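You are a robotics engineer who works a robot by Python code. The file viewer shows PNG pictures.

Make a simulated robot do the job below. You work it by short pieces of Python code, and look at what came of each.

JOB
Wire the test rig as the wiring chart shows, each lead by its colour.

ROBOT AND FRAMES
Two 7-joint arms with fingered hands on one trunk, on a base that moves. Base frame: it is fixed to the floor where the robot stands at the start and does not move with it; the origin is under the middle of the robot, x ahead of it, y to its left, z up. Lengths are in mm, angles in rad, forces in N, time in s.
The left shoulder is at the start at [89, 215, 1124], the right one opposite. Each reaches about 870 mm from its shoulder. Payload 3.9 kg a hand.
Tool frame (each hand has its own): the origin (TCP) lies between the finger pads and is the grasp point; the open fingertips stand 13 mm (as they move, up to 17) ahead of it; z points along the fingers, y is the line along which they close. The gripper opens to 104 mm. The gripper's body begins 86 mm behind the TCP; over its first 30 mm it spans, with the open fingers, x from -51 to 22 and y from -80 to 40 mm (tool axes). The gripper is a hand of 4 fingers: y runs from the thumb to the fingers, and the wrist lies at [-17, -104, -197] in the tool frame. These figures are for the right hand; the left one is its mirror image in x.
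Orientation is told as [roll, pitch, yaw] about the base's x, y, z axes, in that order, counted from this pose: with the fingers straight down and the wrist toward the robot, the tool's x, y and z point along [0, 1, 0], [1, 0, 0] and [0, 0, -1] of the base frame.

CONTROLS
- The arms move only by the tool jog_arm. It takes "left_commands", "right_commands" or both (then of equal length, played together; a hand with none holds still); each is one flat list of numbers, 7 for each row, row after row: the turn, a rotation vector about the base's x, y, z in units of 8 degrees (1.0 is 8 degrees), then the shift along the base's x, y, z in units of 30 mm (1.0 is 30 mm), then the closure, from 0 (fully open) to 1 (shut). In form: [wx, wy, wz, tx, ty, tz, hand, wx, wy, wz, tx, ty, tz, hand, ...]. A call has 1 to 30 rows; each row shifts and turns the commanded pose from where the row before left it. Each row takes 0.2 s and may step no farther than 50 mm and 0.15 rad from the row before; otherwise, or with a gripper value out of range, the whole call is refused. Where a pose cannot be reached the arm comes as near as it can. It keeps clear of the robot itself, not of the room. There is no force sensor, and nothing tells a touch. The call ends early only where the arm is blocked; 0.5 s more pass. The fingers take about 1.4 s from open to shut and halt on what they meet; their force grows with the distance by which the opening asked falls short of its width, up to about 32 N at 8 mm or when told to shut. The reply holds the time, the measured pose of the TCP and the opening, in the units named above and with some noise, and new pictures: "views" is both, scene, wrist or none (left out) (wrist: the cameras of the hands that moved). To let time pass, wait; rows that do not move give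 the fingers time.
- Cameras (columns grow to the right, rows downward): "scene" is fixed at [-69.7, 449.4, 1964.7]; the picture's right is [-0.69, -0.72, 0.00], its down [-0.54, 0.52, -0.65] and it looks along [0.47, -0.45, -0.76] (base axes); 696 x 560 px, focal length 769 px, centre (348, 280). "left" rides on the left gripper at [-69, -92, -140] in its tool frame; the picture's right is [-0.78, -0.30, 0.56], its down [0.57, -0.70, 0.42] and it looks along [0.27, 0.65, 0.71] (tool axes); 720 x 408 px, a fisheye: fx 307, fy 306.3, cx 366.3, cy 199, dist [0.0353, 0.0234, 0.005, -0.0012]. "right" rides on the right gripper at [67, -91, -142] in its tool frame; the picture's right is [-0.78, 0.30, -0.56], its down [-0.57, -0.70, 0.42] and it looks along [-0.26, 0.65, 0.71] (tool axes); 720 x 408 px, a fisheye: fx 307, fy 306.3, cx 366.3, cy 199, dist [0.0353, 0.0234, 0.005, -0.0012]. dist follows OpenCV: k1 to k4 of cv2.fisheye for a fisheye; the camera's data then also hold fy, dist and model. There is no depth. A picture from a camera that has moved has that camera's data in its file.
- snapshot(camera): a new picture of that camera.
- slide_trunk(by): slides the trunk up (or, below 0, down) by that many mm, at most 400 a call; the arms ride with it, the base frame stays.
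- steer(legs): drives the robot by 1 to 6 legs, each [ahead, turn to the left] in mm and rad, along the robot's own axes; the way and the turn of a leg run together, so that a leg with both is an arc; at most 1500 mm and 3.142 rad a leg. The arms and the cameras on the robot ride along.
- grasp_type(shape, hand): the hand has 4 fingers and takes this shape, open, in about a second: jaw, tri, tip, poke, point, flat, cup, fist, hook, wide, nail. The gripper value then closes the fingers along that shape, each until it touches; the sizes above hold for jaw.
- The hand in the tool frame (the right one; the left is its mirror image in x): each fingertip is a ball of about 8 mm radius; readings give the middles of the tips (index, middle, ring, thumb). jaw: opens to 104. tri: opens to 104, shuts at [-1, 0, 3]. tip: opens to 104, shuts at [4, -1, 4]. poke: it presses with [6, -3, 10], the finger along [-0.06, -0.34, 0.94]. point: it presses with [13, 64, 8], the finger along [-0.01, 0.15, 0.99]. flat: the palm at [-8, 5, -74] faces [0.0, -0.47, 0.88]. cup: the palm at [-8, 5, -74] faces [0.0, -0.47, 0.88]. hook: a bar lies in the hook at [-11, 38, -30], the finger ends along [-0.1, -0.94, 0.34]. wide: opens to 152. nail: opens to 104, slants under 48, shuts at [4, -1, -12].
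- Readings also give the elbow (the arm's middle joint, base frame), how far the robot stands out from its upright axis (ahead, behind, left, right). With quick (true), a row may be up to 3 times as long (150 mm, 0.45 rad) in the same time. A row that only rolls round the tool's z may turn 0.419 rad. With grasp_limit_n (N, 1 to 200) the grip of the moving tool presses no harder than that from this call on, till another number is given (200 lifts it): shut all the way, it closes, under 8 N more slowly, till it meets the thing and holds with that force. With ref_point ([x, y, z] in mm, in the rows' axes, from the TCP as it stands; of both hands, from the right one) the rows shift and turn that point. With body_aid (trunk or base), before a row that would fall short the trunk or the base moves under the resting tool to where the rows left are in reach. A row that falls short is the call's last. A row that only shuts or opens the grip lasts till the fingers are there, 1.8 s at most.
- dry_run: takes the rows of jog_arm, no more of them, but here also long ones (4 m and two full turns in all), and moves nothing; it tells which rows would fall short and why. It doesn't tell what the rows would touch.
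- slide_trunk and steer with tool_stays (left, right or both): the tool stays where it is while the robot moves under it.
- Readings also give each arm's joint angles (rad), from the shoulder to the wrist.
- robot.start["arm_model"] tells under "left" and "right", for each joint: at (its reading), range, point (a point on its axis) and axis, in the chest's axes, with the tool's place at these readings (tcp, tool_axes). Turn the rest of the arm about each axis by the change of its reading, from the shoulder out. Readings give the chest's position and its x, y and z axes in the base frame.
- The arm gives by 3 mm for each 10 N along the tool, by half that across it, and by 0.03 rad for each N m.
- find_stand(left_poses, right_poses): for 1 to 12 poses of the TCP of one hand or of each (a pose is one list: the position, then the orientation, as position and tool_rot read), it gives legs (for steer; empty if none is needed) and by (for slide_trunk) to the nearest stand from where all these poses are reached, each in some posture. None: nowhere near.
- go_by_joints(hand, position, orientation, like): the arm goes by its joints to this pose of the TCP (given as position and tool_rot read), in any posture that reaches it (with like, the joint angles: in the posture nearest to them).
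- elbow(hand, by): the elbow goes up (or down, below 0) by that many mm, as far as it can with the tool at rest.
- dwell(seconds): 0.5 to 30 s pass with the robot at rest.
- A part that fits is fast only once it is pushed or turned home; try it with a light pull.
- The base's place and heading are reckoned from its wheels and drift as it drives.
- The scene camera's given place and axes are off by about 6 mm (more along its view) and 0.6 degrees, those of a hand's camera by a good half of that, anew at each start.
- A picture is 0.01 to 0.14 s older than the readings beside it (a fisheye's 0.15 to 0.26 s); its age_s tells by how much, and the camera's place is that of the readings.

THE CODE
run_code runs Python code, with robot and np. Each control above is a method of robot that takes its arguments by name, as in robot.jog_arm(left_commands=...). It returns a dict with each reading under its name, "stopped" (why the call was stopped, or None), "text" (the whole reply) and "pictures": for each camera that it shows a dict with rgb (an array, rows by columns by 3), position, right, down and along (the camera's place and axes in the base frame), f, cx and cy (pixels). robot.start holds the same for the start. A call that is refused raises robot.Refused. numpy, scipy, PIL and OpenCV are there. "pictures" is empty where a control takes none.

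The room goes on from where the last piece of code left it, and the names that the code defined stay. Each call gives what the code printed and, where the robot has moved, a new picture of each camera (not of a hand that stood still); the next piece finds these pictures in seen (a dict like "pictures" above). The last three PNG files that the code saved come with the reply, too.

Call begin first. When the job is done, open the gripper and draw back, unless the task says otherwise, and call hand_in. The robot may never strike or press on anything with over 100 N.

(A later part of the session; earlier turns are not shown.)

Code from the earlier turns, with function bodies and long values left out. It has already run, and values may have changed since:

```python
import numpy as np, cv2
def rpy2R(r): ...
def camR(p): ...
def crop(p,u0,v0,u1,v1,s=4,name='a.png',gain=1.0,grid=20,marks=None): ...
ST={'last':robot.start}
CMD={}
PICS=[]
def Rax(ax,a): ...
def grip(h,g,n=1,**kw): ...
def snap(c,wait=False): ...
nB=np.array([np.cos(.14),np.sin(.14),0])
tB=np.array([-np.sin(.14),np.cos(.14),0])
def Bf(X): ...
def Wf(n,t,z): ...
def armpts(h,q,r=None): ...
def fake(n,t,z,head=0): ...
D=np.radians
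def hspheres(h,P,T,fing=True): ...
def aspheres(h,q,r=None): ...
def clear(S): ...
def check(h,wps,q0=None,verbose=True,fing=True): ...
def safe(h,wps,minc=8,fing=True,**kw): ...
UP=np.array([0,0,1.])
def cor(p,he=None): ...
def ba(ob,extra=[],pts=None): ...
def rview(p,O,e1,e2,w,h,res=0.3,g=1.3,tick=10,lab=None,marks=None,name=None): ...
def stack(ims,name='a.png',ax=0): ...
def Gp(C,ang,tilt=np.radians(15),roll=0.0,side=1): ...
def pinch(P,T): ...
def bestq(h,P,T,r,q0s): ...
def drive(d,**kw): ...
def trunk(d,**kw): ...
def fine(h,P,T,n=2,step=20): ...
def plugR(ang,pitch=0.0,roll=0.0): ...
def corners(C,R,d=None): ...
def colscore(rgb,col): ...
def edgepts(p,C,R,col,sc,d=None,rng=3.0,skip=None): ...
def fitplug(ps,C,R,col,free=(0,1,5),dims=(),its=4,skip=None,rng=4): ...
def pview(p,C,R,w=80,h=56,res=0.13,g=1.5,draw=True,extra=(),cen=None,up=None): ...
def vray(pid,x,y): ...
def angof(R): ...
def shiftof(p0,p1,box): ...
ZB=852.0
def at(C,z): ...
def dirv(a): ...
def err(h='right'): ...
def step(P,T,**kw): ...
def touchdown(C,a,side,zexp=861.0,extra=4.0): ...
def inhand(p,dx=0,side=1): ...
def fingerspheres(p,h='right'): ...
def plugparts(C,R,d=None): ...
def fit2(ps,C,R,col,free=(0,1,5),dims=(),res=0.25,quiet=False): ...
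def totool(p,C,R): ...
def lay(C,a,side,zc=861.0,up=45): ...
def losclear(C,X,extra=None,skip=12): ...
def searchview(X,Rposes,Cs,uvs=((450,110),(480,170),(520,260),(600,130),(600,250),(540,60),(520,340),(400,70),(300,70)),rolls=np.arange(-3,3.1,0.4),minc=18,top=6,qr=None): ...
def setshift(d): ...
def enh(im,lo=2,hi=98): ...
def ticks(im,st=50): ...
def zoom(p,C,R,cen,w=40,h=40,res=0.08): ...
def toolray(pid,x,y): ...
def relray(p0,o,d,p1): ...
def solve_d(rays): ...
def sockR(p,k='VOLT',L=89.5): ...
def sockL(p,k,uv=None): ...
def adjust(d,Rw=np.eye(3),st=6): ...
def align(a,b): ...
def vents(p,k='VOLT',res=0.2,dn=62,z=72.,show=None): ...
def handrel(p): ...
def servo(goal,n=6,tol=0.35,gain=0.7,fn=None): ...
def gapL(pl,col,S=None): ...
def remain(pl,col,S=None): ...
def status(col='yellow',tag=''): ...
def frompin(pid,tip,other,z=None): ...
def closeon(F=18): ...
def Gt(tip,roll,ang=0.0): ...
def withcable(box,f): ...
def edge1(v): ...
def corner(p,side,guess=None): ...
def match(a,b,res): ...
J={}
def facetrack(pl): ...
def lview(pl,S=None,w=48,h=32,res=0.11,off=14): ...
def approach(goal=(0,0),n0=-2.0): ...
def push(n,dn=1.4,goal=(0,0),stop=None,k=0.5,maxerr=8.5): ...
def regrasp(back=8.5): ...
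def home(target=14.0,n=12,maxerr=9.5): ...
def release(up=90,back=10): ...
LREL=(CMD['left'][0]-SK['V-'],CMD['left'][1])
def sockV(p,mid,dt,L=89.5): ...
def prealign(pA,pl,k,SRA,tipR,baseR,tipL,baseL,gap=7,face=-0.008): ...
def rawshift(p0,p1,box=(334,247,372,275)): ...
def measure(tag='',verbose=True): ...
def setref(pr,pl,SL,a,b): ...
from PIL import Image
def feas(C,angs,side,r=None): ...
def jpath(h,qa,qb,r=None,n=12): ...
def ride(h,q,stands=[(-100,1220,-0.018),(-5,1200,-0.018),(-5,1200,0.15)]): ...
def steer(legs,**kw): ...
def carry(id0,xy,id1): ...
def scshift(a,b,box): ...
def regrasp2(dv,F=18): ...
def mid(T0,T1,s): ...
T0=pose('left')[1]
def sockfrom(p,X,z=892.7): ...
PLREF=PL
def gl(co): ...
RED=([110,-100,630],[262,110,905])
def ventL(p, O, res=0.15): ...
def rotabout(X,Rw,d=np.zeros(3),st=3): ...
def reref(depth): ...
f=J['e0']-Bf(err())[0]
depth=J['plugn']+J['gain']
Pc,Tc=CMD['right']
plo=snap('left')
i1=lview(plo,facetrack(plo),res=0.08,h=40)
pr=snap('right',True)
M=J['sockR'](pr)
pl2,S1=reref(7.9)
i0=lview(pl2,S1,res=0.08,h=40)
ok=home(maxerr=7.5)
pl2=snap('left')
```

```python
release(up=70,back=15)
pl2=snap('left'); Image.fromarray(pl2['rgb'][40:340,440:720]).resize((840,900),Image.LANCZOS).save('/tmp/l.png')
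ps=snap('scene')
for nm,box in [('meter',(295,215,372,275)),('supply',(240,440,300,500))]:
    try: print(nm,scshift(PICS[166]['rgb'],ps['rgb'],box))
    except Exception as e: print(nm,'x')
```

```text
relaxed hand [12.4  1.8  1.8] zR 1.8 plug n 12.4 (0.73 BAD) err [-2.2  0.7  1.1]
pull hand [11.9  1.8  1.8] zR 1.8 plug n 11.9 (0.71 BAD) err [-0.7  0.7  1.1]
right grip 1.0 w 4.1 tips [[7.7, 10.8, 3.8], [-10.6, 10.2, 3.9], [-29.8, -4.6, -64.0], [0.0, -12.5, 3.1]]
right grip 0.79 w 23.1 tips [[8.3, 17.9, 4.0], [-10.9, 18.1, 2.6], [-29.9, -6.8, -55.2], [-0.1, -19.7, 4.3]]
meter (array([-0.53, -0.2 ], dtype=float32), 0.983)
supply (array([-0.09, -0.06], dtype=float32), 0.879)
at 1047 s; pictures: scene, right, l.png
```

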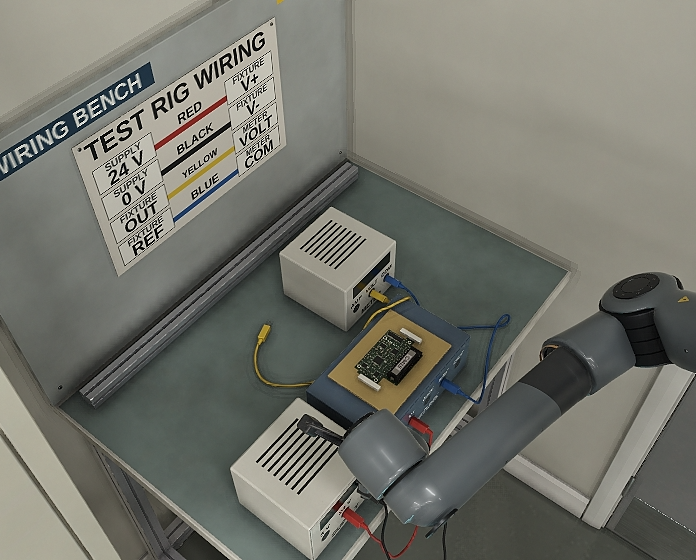

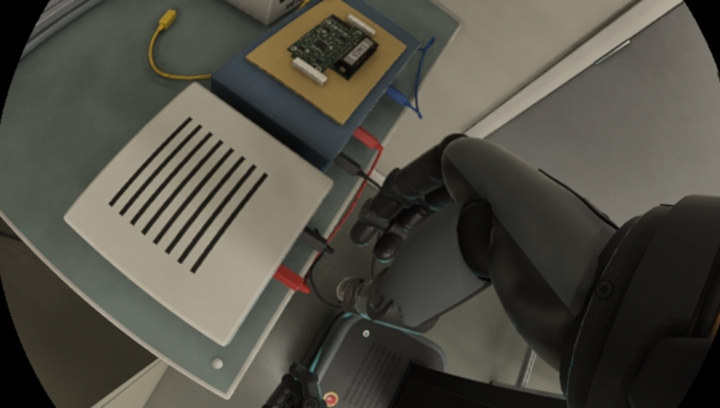

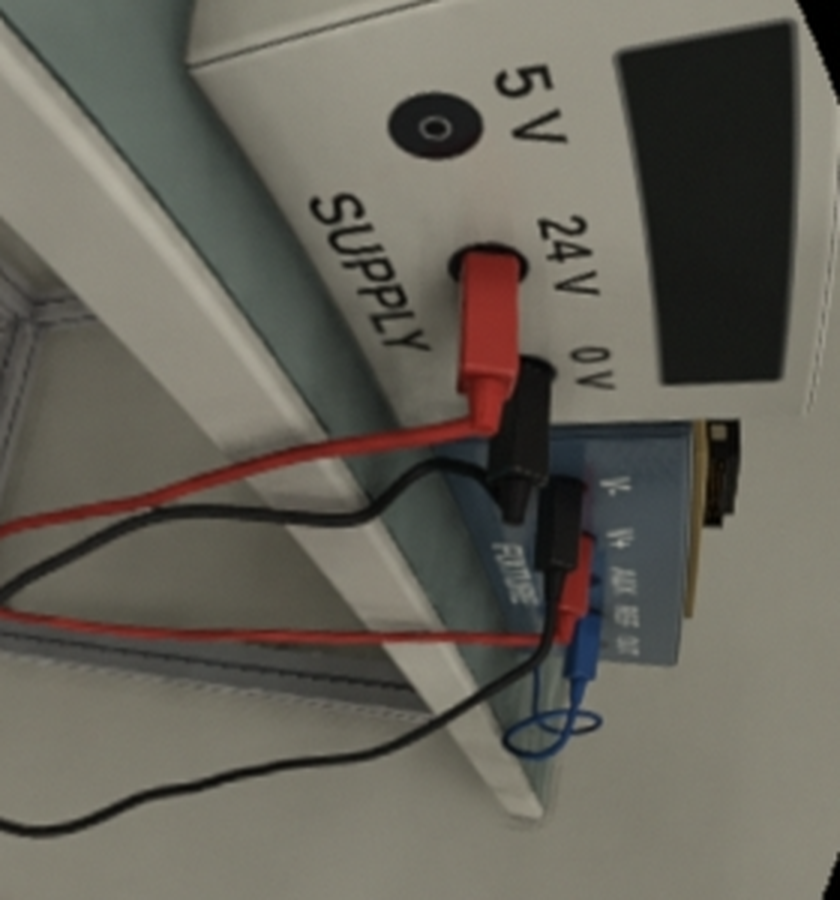

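```python
withcable(RED,lambda: safe('left',[(Wf(140,230,815),LREL[1]),(Wf(120,290,930),LREL[1]),(Wf(130,280,1080),mid(T0,PLREF[1],0.7))]))
safe('right',[Gp(Wf(240,20,1080),0.0,0,D(14)),Gp(Wf(330,-150,1120),D(40),0,0)])
p=snap('right',True)
rview(cor(p),Wf(540,-120,ZB+6),-tB,-nB,300,220,res=0.3,name='/tmp/a.png')
seeds=[np.array(x) for x in ([0.9,0.9,-1.1,1.2,0.8,-1.6,2.6],[0.7,1.2,-1.0,1.2,1.5,-0.55,-0.2],[0.7,1.2,-1.0,1.2,2.2,-0.9,-1.2],[0.3,0.3,-0.4,1.0,-0.5,-1.7,2.2],[1.5,0.7,-2.0,1.0,1.8,-1.4,2.6])]
for n,z in [(-100,1200),(-100,1300),(-60,1300)]:
    r0=fake(n,158,z,-0.015); print('--',n,z)
    for ang in [-60,-45,-30,-15,0,120,150,165,180,195]:
        b=bestq('right',*Gp(Wf(585,-110,860),D(ang),0,0),r0,seeds)
        print(ang,None if b is None else (round(b[0],2),b[1].round(2),clear(aspheres('right',b[1],r0))[:2],clear(hspheres('right',*Gp(Wf(585,-110,865),D(ang),0,0),False))[:2]))
```

```text
chk [140. 230. 815.] hand (44.0, 'bench', 6) arm (158.7, 'bench', 14) other 198 e 0.000 q [ 0.56  0.77 -1.66  1.16 -2.45 -0.37 -0.81]
chk [120. 290. 930.] hand (69.4, 'bench', 17) arm (220.5, 'bench', 14) other 219 e 0.000 q [ 0.65  1.23 -1.69  1.69 -2.39 -0.31 -0.85]
chk [ 130.  280. 1080.] hand (135.0, 'bench', 18) arm (244.4, 'cab', 14) other 128 e 0.001 q [ 1.46  1.56 -2.14  2.24 -2.23  0.14 -0.97]
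left at [  90.6  296.  1080. ] err [0.94 0.6  0.  ] rerr [-0. -0. -0.] w 0.0 q [1.484, 1.562, -2.164, 2.243, -2.222, 0.129, -0.974]
chk [ 241.   19. 1083.] hand (56.3, 'sup', 19) arm (229.6, 'cab', 14) other 147 e 0.000 q [ 0.83  0.82 -1.1   2.05  0.97 -1.98  2.83]
chk [ 331. -149. 1123.] hand (114.7, 'sup', 19) arm (200.4, 'wall', 4) other 214 e 0.000 q [ 0.89  1.26 -1.21  2.03  0.69 -1.5   1.94]
right at [ 346.9 -101.8 1123.1] err [-1.4   0.01 -0.2 ] rerr [-0.  0.  0.] w 22.3 q [0.888, 1.26, -1.203, 2.033, 0.689, -1.508, 1.939]
-- -100 1200
-60 None
-45 None
-30 None
-15 (np.float64(0.48), array([ 1.51,  0.4 , -2.04,  0.74,  1.71, -1.52,  2.43]), (107.7, 'sup'), (16.8, 'bench'))
0 (np.float64(0.58), array([ 1.52,  0.57, -1.97,  1.06,  1.49, -1.43,  2.39]), (105.9, 'sup'), (16.8, 'bench'))
120 (np.float64(1.09), array([ 0.72,  0.89, -0.73,  1.42,  1.15, -0.9 , -0.05]), (43.1, 'met'), (7.3, 'met'))
150 (np.float64(0.76), array([ 1.25,  0.92, -1.78,  0.79, -0.39,  0.87,  1.66]), (42.8, 'met'), (1.7, 'met'))
165 (np.float64(0.78), array([ 1.1 ,  0.77, -0.98,  0.81,  1.93, -1.21, -1.26]), (42.8, 'met'), (1.4, 'met'))
180 None
195 None
-- -100 1300
-60 None
-45 None
-30 None
-15 None
0 (np.float64(0.58), array([ 1.29,  0.31, -1.98,  0.62,  1.45, -1.32,  2.29]), (103.5, 'sup'), (16.8, 'bench'))
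120 (np.float64(0.83), array([ 1.09,  0.88, -1.73,  0.87, -0.58,  0.38,  2.17]), (43.0, 'met'), (7.3, 'met'))
150 (np.float64(0.42), array([ 1.15,  0.64, -2.15,  0.46,  0.14,  0.87,  1.38]), (42.9, 'met'), (1.7, 'met'))
165 None
180 None
195 None
-- -60 1300
-60 None
-45 None
-30 None
-15 (np.float64(0.45), array([ 1.2 ,  0.43, -1.67,  0.81,  1.26, -1.55,  2.55]), (118.1, 'sup'), (16.8, 'bench'))
0 (np.float64(0.53), array([ 1.2 ,  0.57, -1.7 ,  1.07,  1.12, -1.47,  2.47]), (109.8, 'sup'), (16.8, 'bench'))
120 (np.float64(1.12), array([ 0.48,  0.72, -0.58,  1.39,  0.95, -0.84, -0.15]), (43.1, 'met'), (7.3, 'met'))
150 (np.float64(0.78), array([ 1.06,  0.88, -1.73,  0.82, -0.37,  0.73,  1.52]), (42.8, 'met'), (1.7, 'met'))
165 (np.float64(0.84), array([ 0.83,  0.68, -0.73,  0.87,  1.68, -1.16, -1.31]), (42.8, 'met'), (1.4, 'met'))
180 None
195 None
at 1053 s; pictures: scene, right, left, a.png
```

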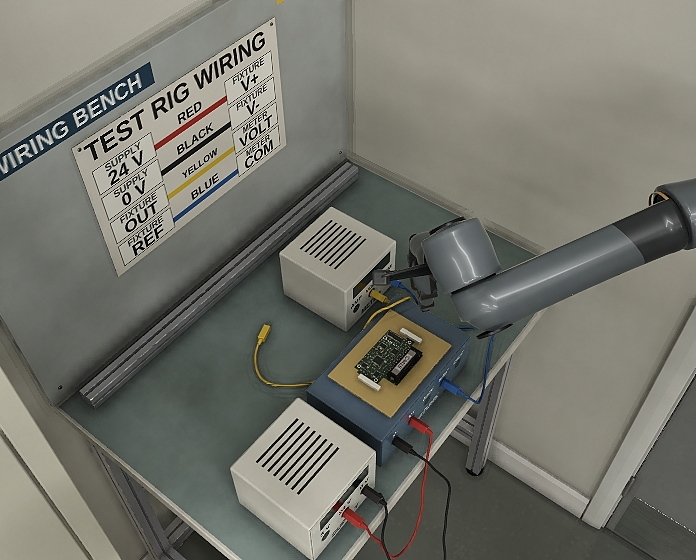

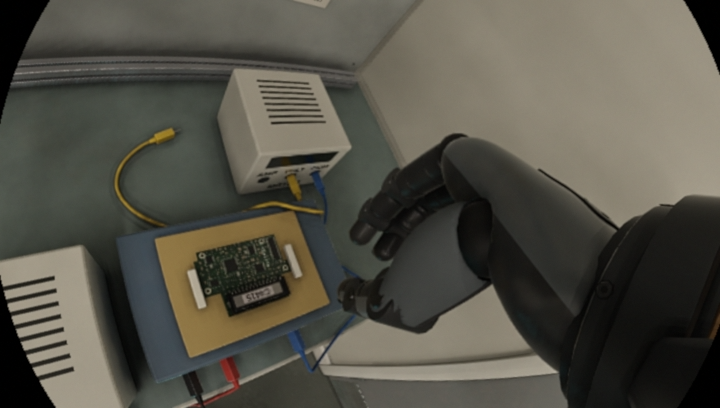

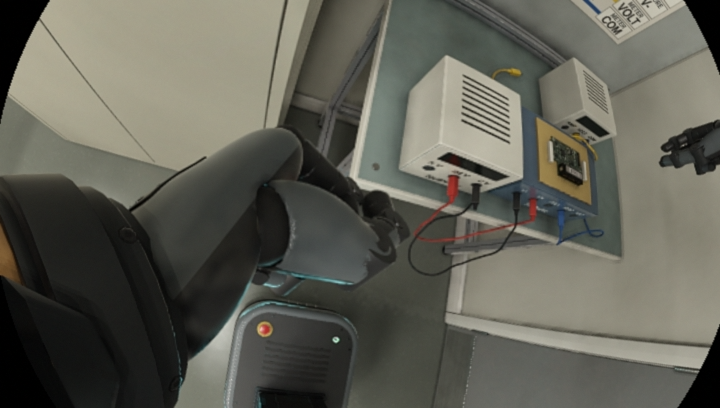

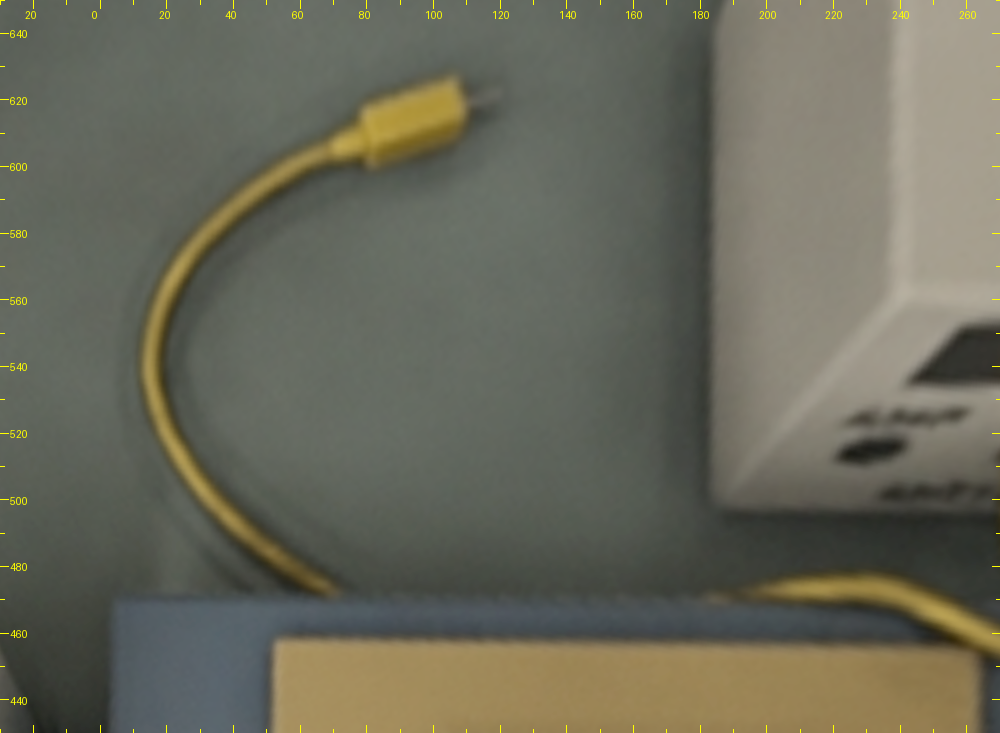

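```python
CY,RY=fit2([p],Wf(613,-94,ZB+6),plugR(D(-72)),'yellow')[:2]; aY=angof(RY)
Tk=rpy2R([0,-0.5,-0.7])
safe('left',[(Wf(170,120,1270),Tk)])
ql=np.array(ST['last']['left_joint angles']); qr=np.array(ST['last']['right_joint angles'])
for n,z in [(-120,1416),(-120,1250)]:
    r0=fake(n,158,z,-0.015); pts,P,T=armpts('left',ql,r0); print(Bf(P).round(0),Bf(pts[3]).round(0),clear(aspheres('left',ql,r0)),clear(hspheres('left',P,T)))
r0=fake(-120,158,1250,-0.015)
for nm,(P,T) in [('pick',Gp(at(CY,857),aY,0,0,-1)),('high',Gp(Wf(470,-240,1290),aY,0,0,-1)),('front',Gp(Wf(230,-350,1000),D(-30),0,0,-1)),('lay',Gp(Wf(400,-355,857),D(-25),0,0,-1))]:
    b=bestq('right',P,T,r0,seeds); print(nm,None if b is None else (round(b[0],2),b[1].round(2),clear(aspheres('right',b[1],r0))[:2],clear(hspheres('right',P,T,False))))
```

```text
fit2 [612.6 -92.9 858. ] ang -71.0 pitch 0.0 rms 0.107 {}
chk [ 170.  120. 1270.] hand (170.2, 'cab', 6) arm (240.9, 'cab', 9) other 115 e 0.001 q [ 0.72  1.11 -0.64  2.46 -2.36  0.87 -2.44]
left at [ 152.2  142.7 1271.5] err [0.61 0.15 1.5 ] rerr [0. 0. 0.] w 0.0 q [1.066, 1.265, -0.956, 2.482, -2.421, 0.752, -2.15]
[ 288.  120. 1265.] [ 144.  610. 1421.] (114.3, 'cab', 9) (131.7, 'cab', 0)
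[ 288.  120. 1099.] [ 144.  610. 1255.] (114.3, 'cab', 9) (127.1, 'sup', 16)
pick (np.float64(1.1), array([ 1.12,  0.84, -1.47,  1.14,  1.32, -0.5 ,  0.34]), (48.8, 'met'), (8.8, 'bench', 13))
high (np.float64(0.83), array([ 2.08,  1.67, -1.73,  1.63,  1.99, -1.16,  0.  ]), (196.8, 'wall'), (220.5, 'wall', 0))
front (np.float64(0.41), array([ 0.97,  2.15, -1.74,  1.71, -0.32,  1.02,  1.16]), (81.4, 'wall'), (61.4, 'wall', 0))
lay (np.float64(0.77), array([ 0.52,  1.23, -0.64,  1.06,  2.06, -1.23, -1.5 ]), (73.2, 'wall'), (8.8, 'bench', 13))
at 1057 s; pictures: scene, left
```

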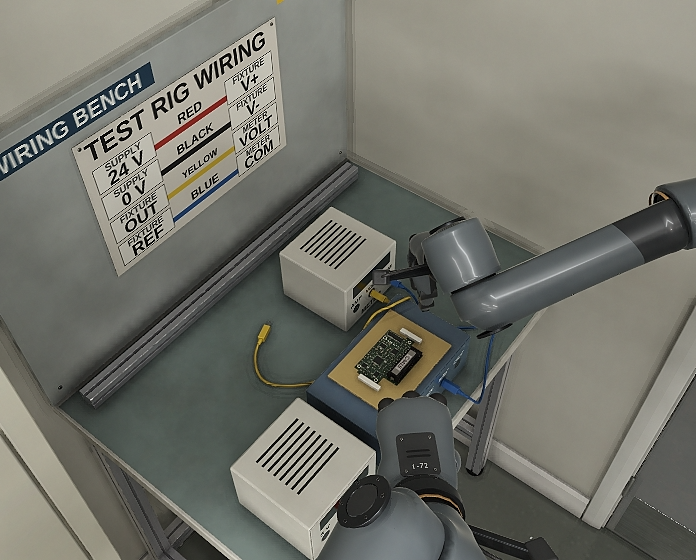

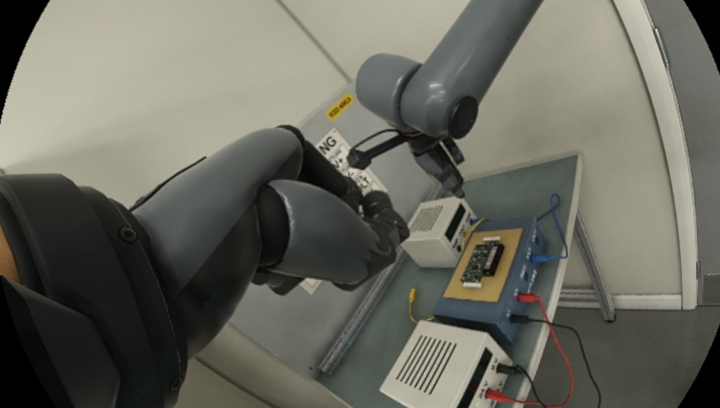

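```python
drive(115)
trunk(-160,tool_stays='right')
grip('right',0.76)
safe('right',[Gp(Wf(540,-110,1060),D(-95),0,0,-1),Gp(at(CY,985),aY,0,0,-1)])
p=snap('right',True)
CY,RY=fit2([p],CY,RY,'yellow')[:2]; aY=angof(RY)
stack([pview(p,CY,RY)],'/tmp/a.png')
check('right',[Gp(at(CY,915),aY,0,0,-1),Gp(at(CY,857),aY,0,0,-1)],fing=False)
```

```text
base [-120.21  158.12 1422.8 ] [-140.8, 138.3, 0.125] R [ 448.24 -149.41 1122.4 ] L [ 288.7   119.48 1270.5 ]
base [-122.05  156.56 1262.2 ] R [ 444.71 -148.61 1122.8 ] L [ 285.77  118.08 1112.1 ]
right grip 0.76 w 25.2 tips [[9.1, 20.3, 3.4], [-10.7, 19.6, 3.9], [-30.4, -7.1, -53.8], [0.0, -19.9, 3.3]]
chk [ 540. -109. 1063.] hand (104.0, 'met', 20) arm (193.6, 'wall', 4) other 166 e 0.000 q [ 1.05  1.23 -1.07  1.82  0.97 -1.1   1.02]
chk [612. -92. 988.] hand (70.8, 'met', 10) arm (171.7, 'met', 14) other 185 e 0.000 q [ 1.1   0.96 -1.14  1.33  1.24 -0.81  0.32]
right at [620.   -5.6 987.6] err [ 0.82  0.1  -0.7 ] rerr [ 0.  0. -0.] w 25.3 q [1.072, 0.949, -1.11, 1.33, 1.223, -0.817, 0.309]
fit2 [615.5 -93.2 858. ] ang -71.2 pitch 0.0 rms 0.101 {}
chk [615. -92. 918.] hand (50.2, 'met', 14) arm (103.4, 'met', 14) other 226 e 0.000 q [ 1.01  0.84 -1.15  1.19  1.19 -0.7   0.27]
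chk [615. -92. 860.] hand (8.8, 'bench', 13) arm (48.7, 'met', 14) other 215 e 0.000 q [ 0.97  0.73 -1.18  1.03  1.19 -0.6   0.21]
at 1067 s; pictures: scene, right, left, a.png
```

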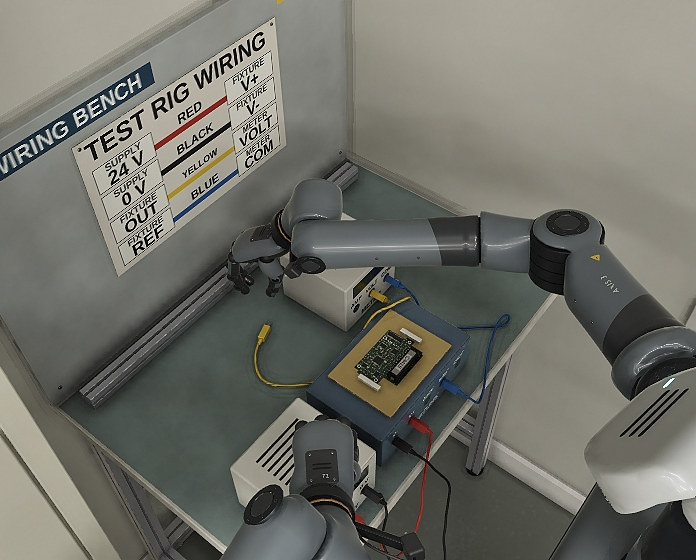

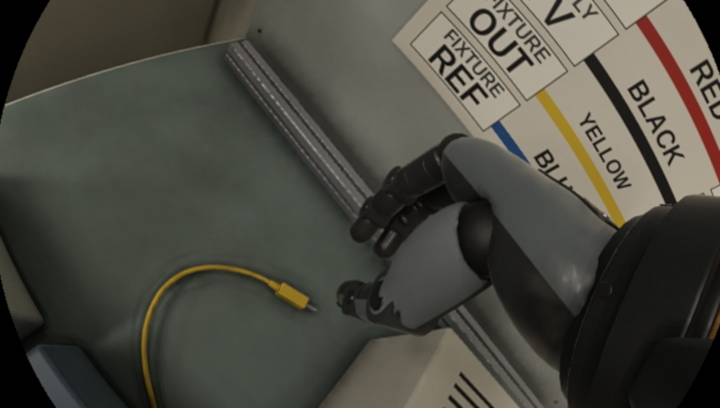

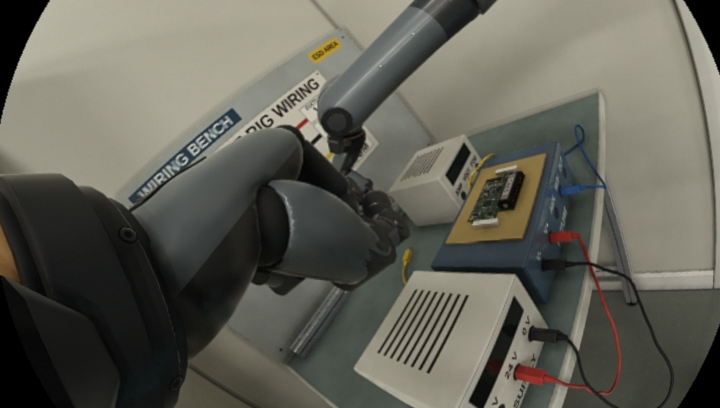

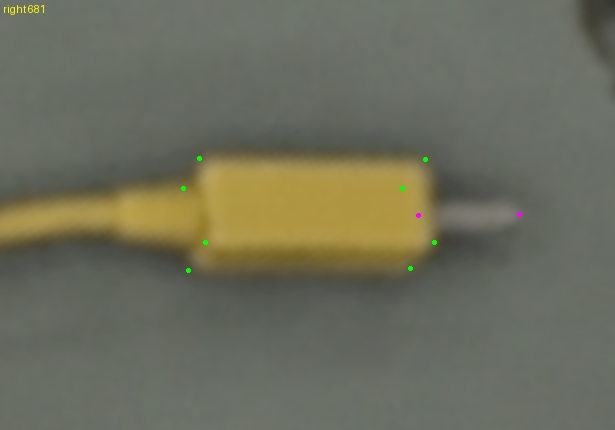

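```python
safe('right',[Gp(at(CY,912),aY,0,0,-1)])
touchdown(CY,aY,-1,860)
p=snap('right',True); i1=pview(p,*inhand(p,0,-1))
stack([i1],'/tmp/a.png')
```

```text
chk [615. -92. 915.] hand (50.2, 'met', 14) arm (100.5, 'met', 14) other 226 e 0.000 q [ 1.01  0.84 -1.16  1.18  1.19 -0.69  0.27]
right at [623.2  -6.7 915.9] err [ 1.09 -1.07  0.6 ] rerr [ 0. -0.  0.] w 25.3 q [1.005, 0.827, -1.138, 1.171, 1.185, -0.703, 0.257]
off [ 1.9 -0.3  0.2] log [(3.0, -0.6), (1.5, -0.5), (0.0, 0.8), (-1.5, 2.1), (-3.0, 3.4)] contact z 860.4
at 1076 s; pictures: scene, right, a.png
```

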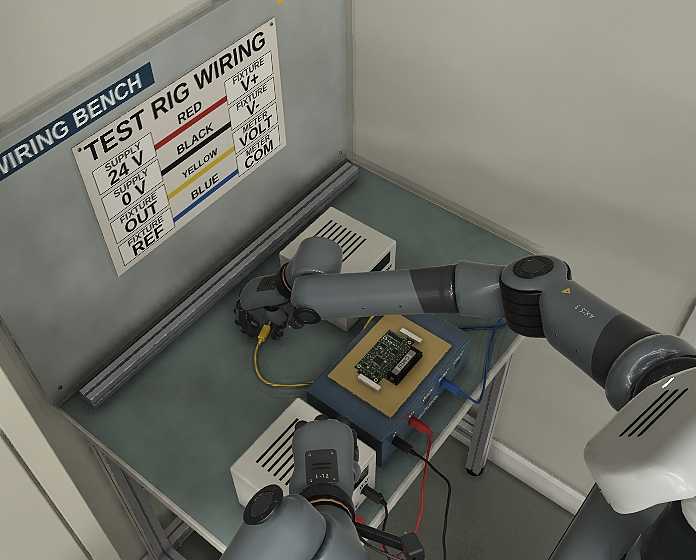

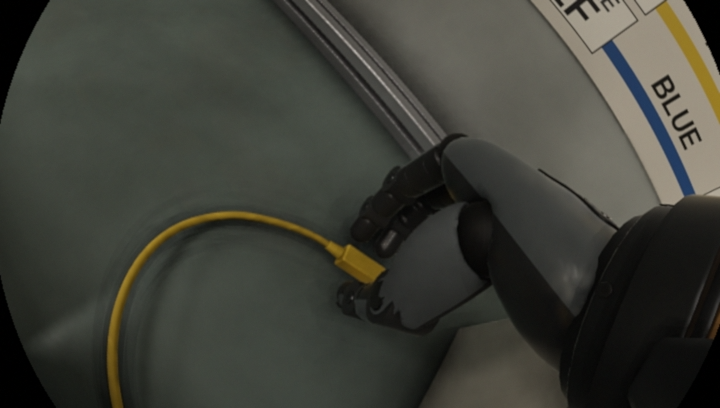

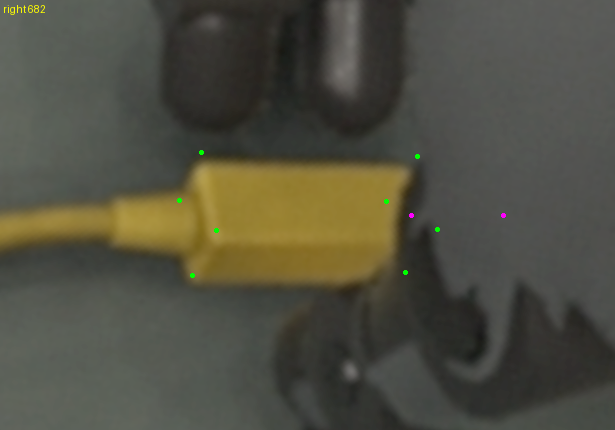

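```python
Pc,Tc=CMD['right']
step(Pc+1.5*UP+2.5*dirv(aY),Tc,st=2); step(Pc+2.5*dirv(aY),Tc,st=2)
p=snap('right',True); i1=pview(p,*inhand(p,0,-1))
closeon()
p=snap('right',True); stack([i1,pview(p,*inhand(p,0,-1))],'/tmp/a.png',1)
G=lambda n,t,z,a: Gp(Wf(n,t,z),D(a),0,0,-1)
check('right',[G(590,-100,1000,-71),G(540,-150,1150,-71),G(490,-230,1270,-65),G(430,-330,1270,-55),G(330,-380,1220,-45),G(230,-370,1100,-35),G(220,-350,980,-30)])
```

```text
right grip 1.0 w 7.3 tips [[8.1, 9.4, 4.3], [-10.6, 10.8, 4.3], [-30.3, -6.9, -58.7], [0.4, -14.2, 3.3]]
right grip 1.0 w 5.3 tips [[9.6, 8.7, 4.0], [-10.6, 10.3, 3.9], [-29.8, -4.9, -64.1], [0.1, -13.2, 3.2]]
chk [ 590.  -99. 1003.] hand (46.5, 'met', 14) arm (100.1, 'met', 14) other 213 e 0.000 q [ 1.05  1.05 -1.09  1.47  1.21 -0.84  0.36]
chk [ 540. -149. 1153.] hand (80.1, 'met', 20) arm (199.2, 'wall', 4) other 214 e 0.000 q [ 1.14  1.35 -0.93  1.7   1.47 -1.06  0.29]
chk [ 490. -229. 1273.] hand (184.6, 'back', 11) arm (185.2, 'wall', 4) other 271 e 0.000 q [ 1.23  1.53 -0.77  1.58  1.79 -1.31 -0.05]
chk [ 429. -329. 1273.] hand (106.7, 'wall', 0) arm (126.6, 'wall', 14) other 285 e 0.000 q [ 1.11  1.71 -0.7   1.42  2.07 -1.4  -0.51]
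chk [ 329. -379. 1223.] hand (44.6, 'wall', 0) arm (64.4, 'wall', 14) other 295 e 0.000 q [ 0.89  2.05 -0.82  1.52  2.51 -1.33 -0.98]
chk [ 229. -369. 1103.] hand (44.5, 'wall', 0) arm (64.3, 'wall', 14) other 305 e 0.000 q [ 0.82  2.29 -1.18  1.81  2.77 -1.14 -1.49]
chk [ 219. -350.  983.] hand (47.8, 'wall', 0) arm (67.5, 'wall', 14) other 305 e 0.000 q [ 0.75  2.12 -1.34  1.84  2.76 -0.93 -1.7 ]
at 1082 s; pictures: scene, right, a.png
```

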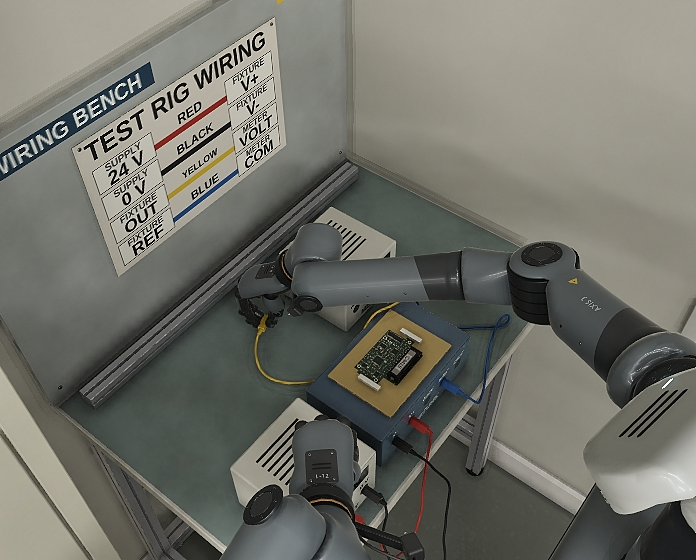

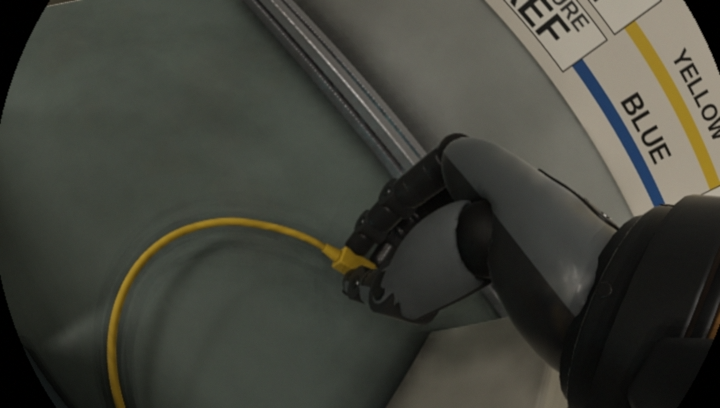

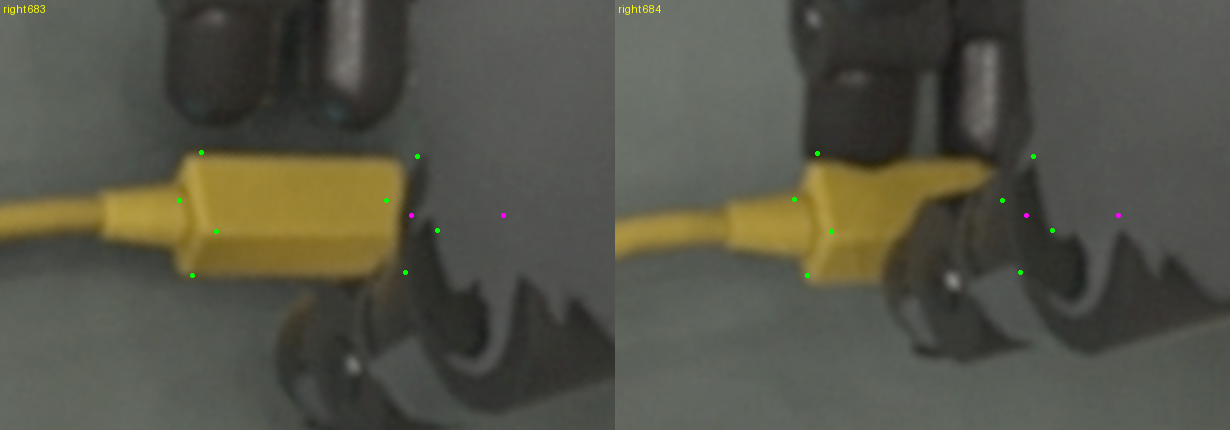

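```python
safe('right',[G(595,-95,1000,-71),G(550,-140,1150,-71),G(500,-220,1260,-68)],step=20)
ps=snap('scene')
```

```text
chk [ 595.  -94. 1003.] hand (48.2, 'met', 14) arm (100.3, 'met', 14) other 213 e 0.000 q [ 1.06  1.02 -1.09  1.45  1.21 -0.85  0.36]
chk [ 550. -139. 1153.] hand (84.6, 'met', 20) arm (203.8, 'met', 14) other 214 e 0.000 q [ 1.16  1.31 -0.94  1.66  1.45 -1.07  0.3 ]
chk [ 500. -219. 1263.] hand (174.6, 'back', 11) arm (187.1, 'wall', 4) other 267 e 0.000 q [ 1.23  1.51 -0.79  1.6   1.73 -1.27  0.04]
right at [ 524.2 -148.8 1265.1] err [-1.16 -1.5   1.8 ] rerr [-0. -0.  0.] w 5.9 q [1.203, 1.503, -0.752, 1.606, 1.719, -1.286, 0.04]
at 1087 s; pictures: scene, right
```

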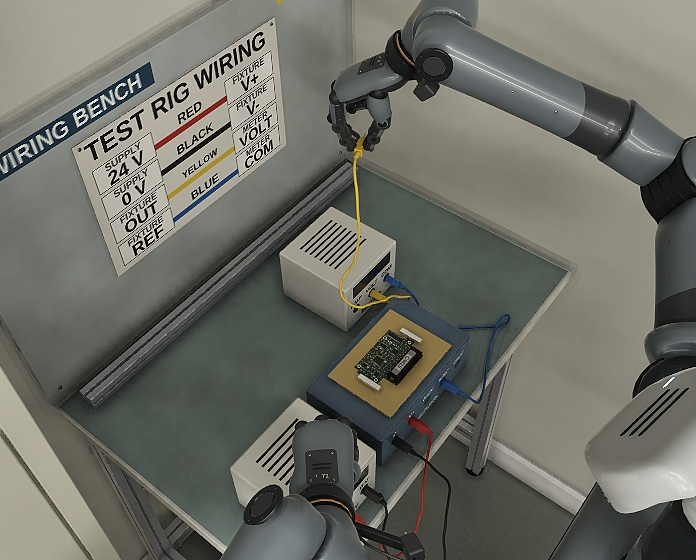

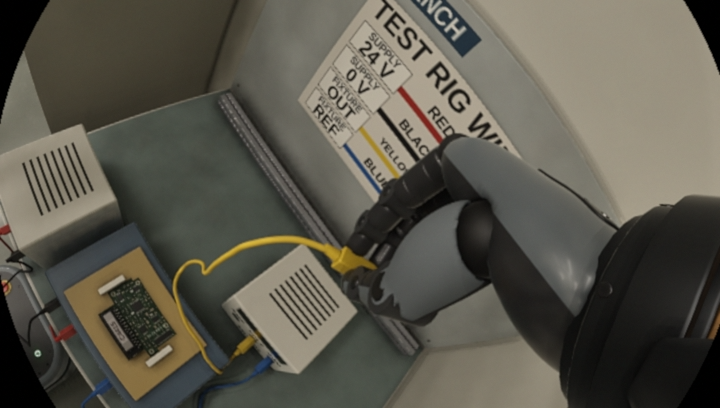

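```python
safe('right',[G(440,-345,1280,-62),G(340,-385,1245,-52)],step=20)
ps=snap('scene'); crop(ps,330,150,560,400,s=4,name='/tmp/b.png')
```

```text
chk [ 440. -344. 1283.] hand (101.5, 'wall', 0) arm (121.4, 'wall', 14) other 285 e 0.000 q [ 1.11  1.68 -0.67  1.39  1.98 -1.39 -0.4 ]
chk [ 339. -384. 1248.] hand (47.8, 'wall', 0) arm (67.7, 'wall', 14) other 296 e 0.000 q [ 0.88  2.05 -0.75  1.51  2.45 -1.31 -0.83]
right at [ 391.5 -333.5 1248. ] err [ 1.75 -0.34 -0.3 ] rerr [ 0.  0. -0.] w 5.5 q [0.906, 2.042, -0.766, 1.504, 2.435, -1.325, -0.822]
at 1091 s; pictures: scene, right, b.png
```

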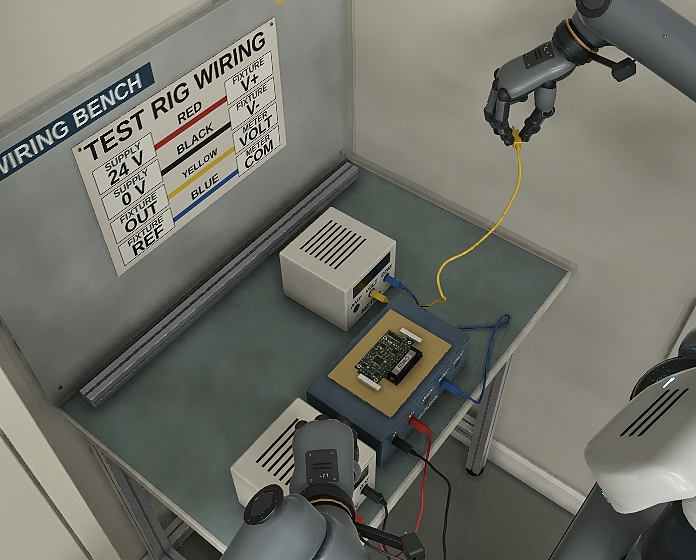

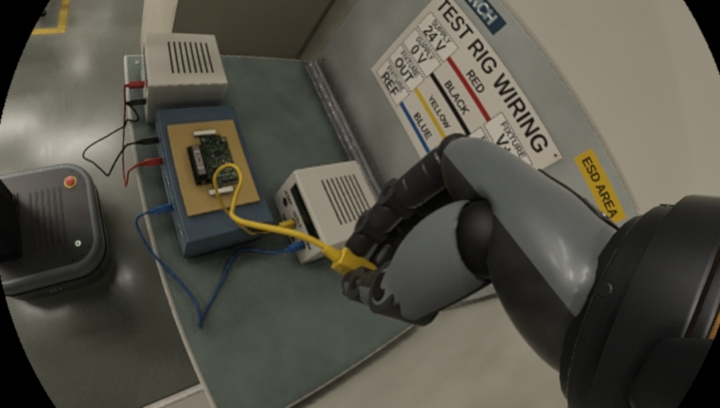

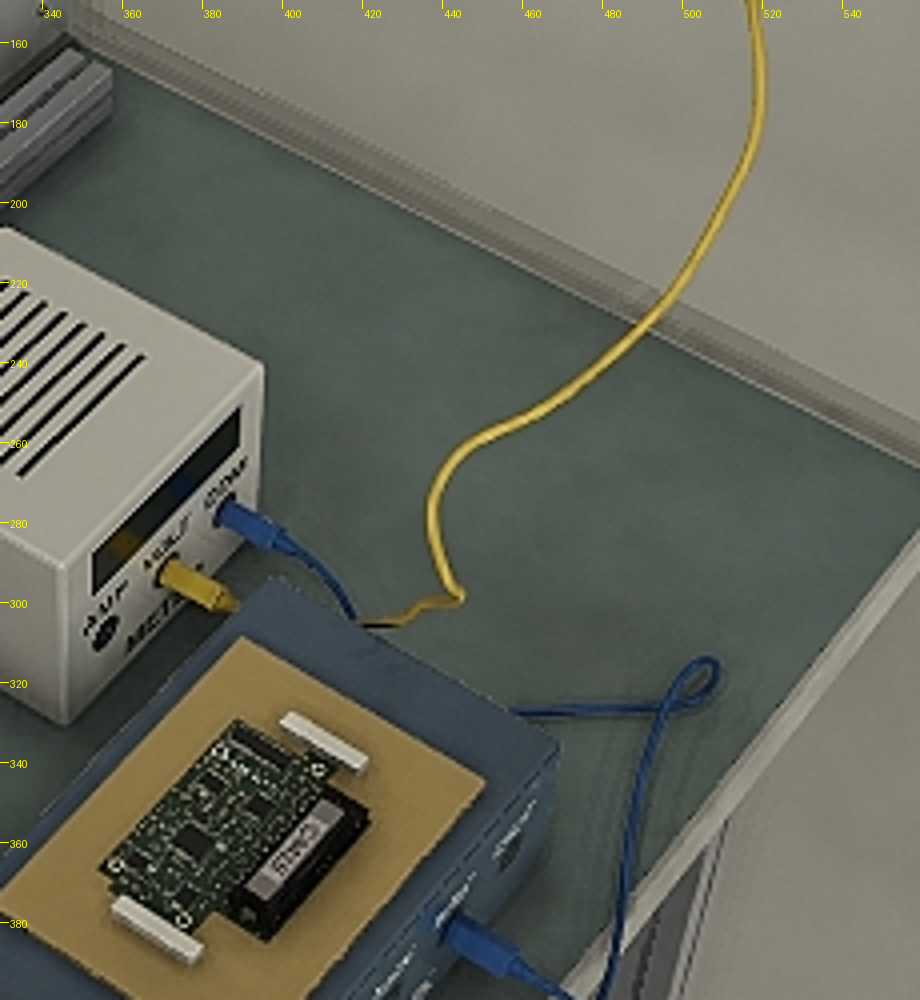

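```python
safe('right',[G(250,-380,1140,-48),G(205,-375,1010,-42)],step=20)
ps=snap('scene'); crop(ps,380,230,620,450,s=4,name='/tmp/b.png')
```

```text
chk [ 249. -379. 1143.] hand (47.8, 'wall', 0) arm (67.7, 'wall', 14) other 305 e 0.000 q [ 0.85  2.33 -1.12  1.81  2.74 -1.07 -1.23]
chk [ 204. -374. 1013.] hand (46.5, 'wall', 0) arm (66.3, 'wall', 14) other 306 e 0.000 q [ 0.82  2.25 -1.41  1.87  2.81 -0.89 -1.59]
right at [ 254.9 -341.  1013.3] err [0.32 1.22 0.  ] rerr [-0.  0. -0.] w 5.8 q [0.93, 2.248, -1.494, 1.878, 2.747, -0.897, -1.552]
at 1094 s; pictures: scene, right, b.png
```

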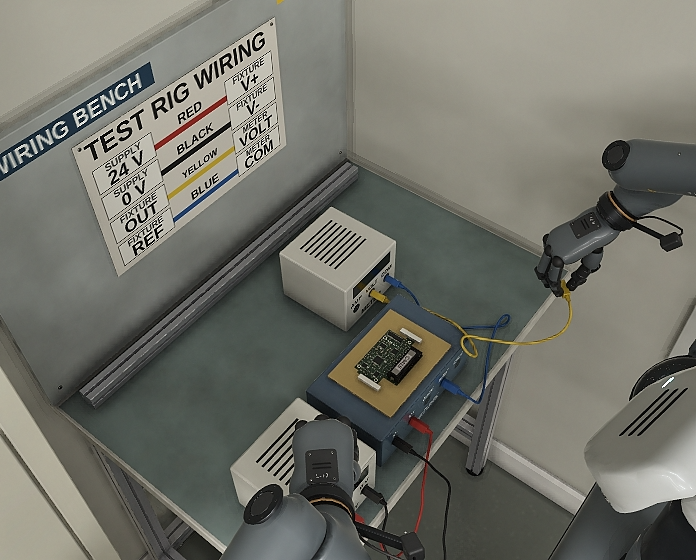

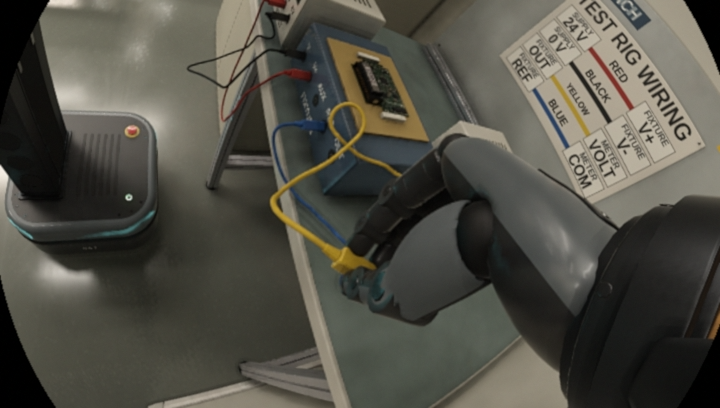

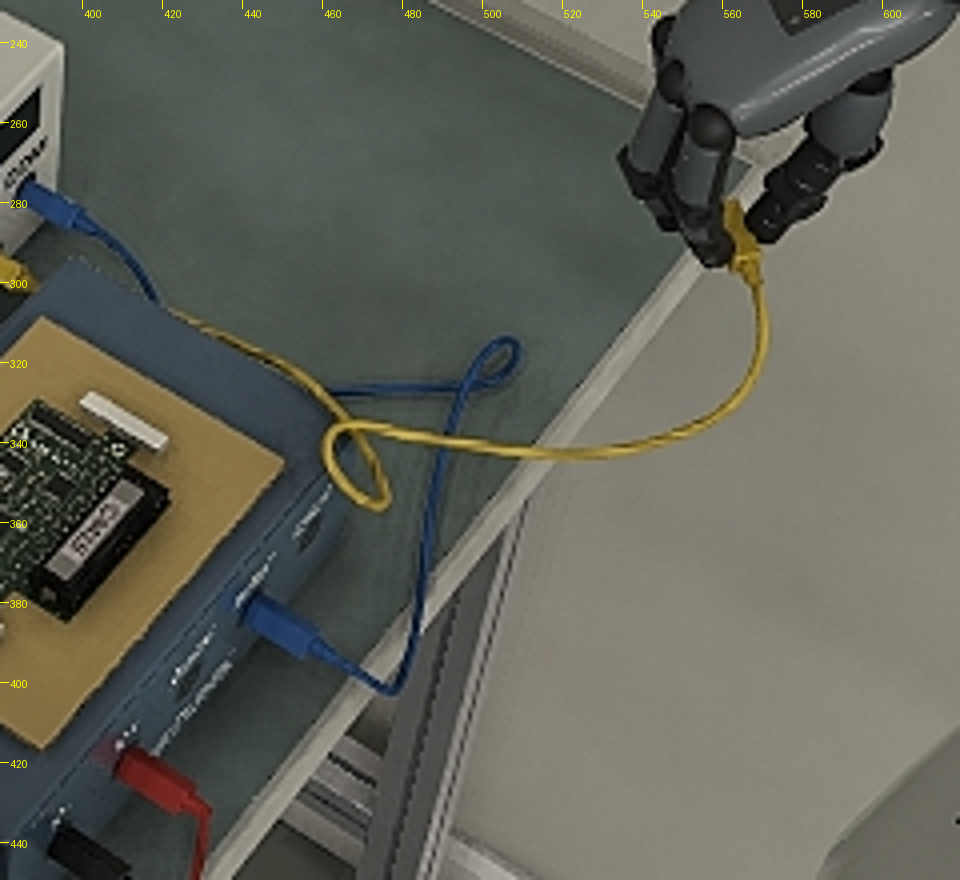

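```python
safe('right',[G(310,-378,975,-38),G(385,-372,920,-30),G(405,-370,882,-27)],step=15,minc=6)
ps=snap('scene'); crop(ps,380,230,620,450,s=4,name='/tmp/b.png')
```

```text
chk [ 309. -377.  978.] hand (39.7, 'wall', 0) arm (59.5, 'wall', 14) other 300 e 0.000 q [ 0.96  1.88 -1.43  1.57  2.64 -0.93 -1.47]
chk [ 384. -372.  923.] hand (39.3, 'wall', 0) arm (59.1, 'wall', 14) other 284 e 0.000 q [ 0.97  1.5  -1.4   1.16  2.58 -1.06 -1.59]
chk [ 404. -370.  885.] hand (20.3, 'bench', 19) arm (59.2, 'wall', 14) other 274 e 0.000 q [ 0.94  1.32 -1.38  0.92  2.56 -1.13 -1.68]
right at [ 452.2 -309.5  885.1] err [ 0.38  0.07 -0.2 ] rerr [-0. -0. -0.] w 4.5 q [0.883, 1.302, -1.279, 0.911, 2.499, -1.134, -1.662]
at 1098 s; pictures: scene, right, b.png
```

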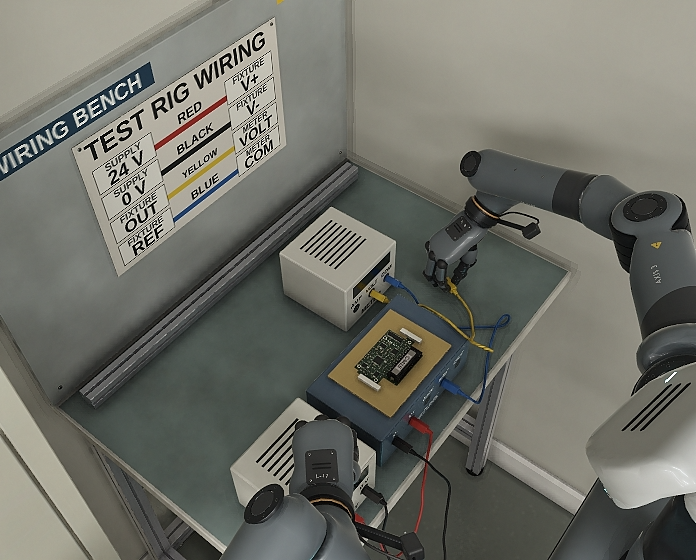

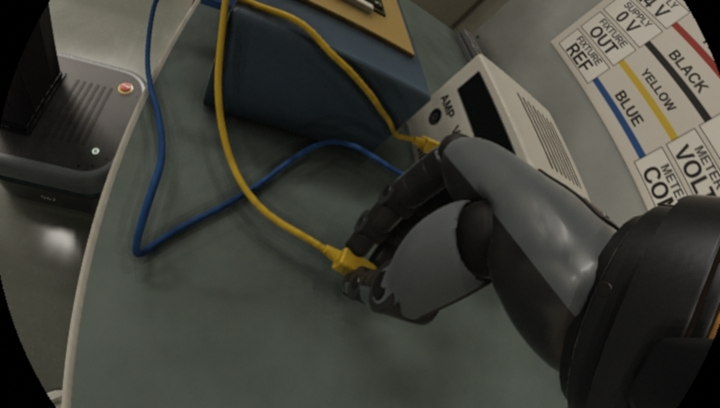

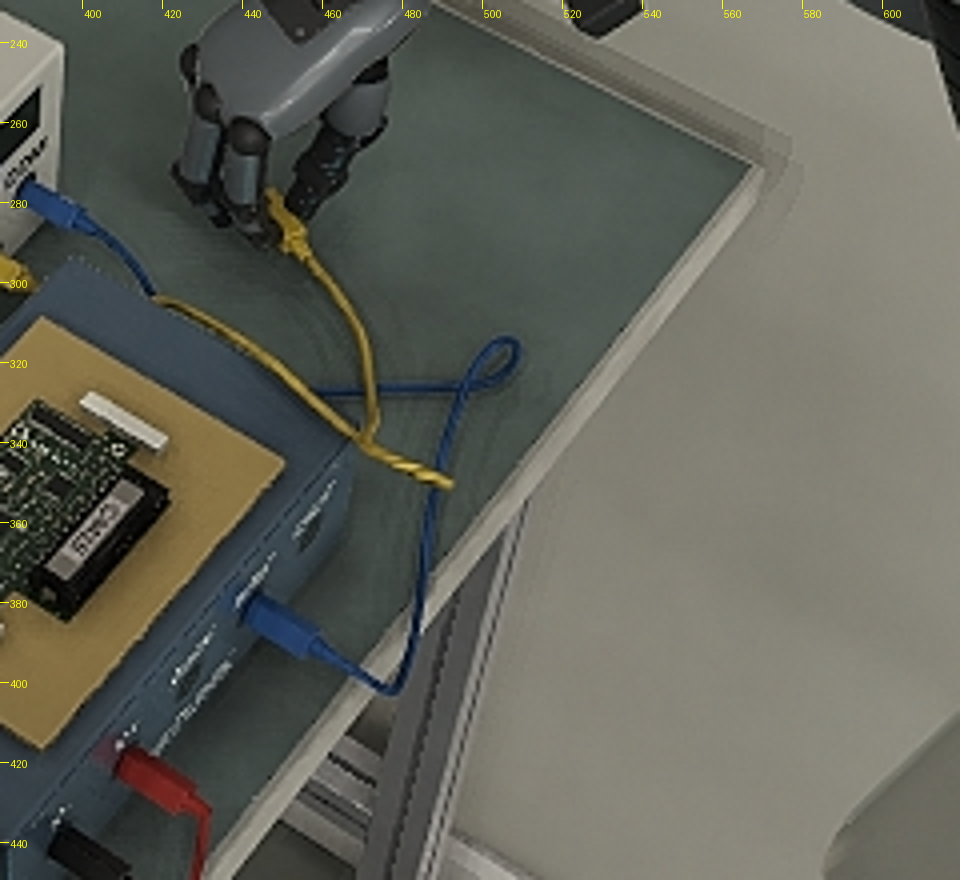

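```python
lay(Wf(405,-372,860),D(-27),-1,zc=860.0,up=70)
p=snap('right',True)
safe('right',[G(390,-372,1000,-60),Gp(Wf(370,-380,1010),D(60),0,0),Gp(Wf(350,-380,990),D(-10),0,0)])
p=snap('right',True)
rview(cor(p),Wf(370,-360,ZB+6),-tB,-nB,240,220,res=0.28,name='/tmp/a.png')
```

```text
laid at 862.8000000000001
right grip 1.0 w 4.3 tips [[9.6, 8.7, 4.0], [-11.2, 9.9, 4.2], [-29.8, -4.9, -64.1], [0.5, -15.0, 2.4]]
right grip 0.75 w 24.0 tips [[9.2, 22.0, 3.6], [-10.4, 20.5, 4.0], [-29.8, -7.1, -53.4], [-0.2, -22.4, 3.6]]
chk [ 390. -371. 1003.] hand (40.6, 'wall', 0) arm (60.3, 'wall', 14) other 285 e 0.000 q [ 1.    1.81 -1.35  1.6   2.36 -0.7  -0.87]
chk [ 370. -379. 1013.] hand (77.8, 'wall', 0) arm (97.7, 'wall', 14) other 299 e 0.000 q [ 0.9   1.99 -1.44  2.05  0.91 -0.61  1.34]
chk [ 351. -380.  993.] hand (108.5, 'fix', 22) arm (163.1, 'wall', 4) other 293 e 0.000 q [ 0.98  1.68 -1.38  1.94  1.1  -1.53  2.35]
right at [ 403.4 -326.1  994.1] err [2.9  1.37 0.8 ] rerr [ 0. -0. -0.] w 24.0 q [1.052, 1.682, -1.44, 1.939, 1.115, -1.527, 2.349]
at 1112 s; pictures: scene, right, a.png
```

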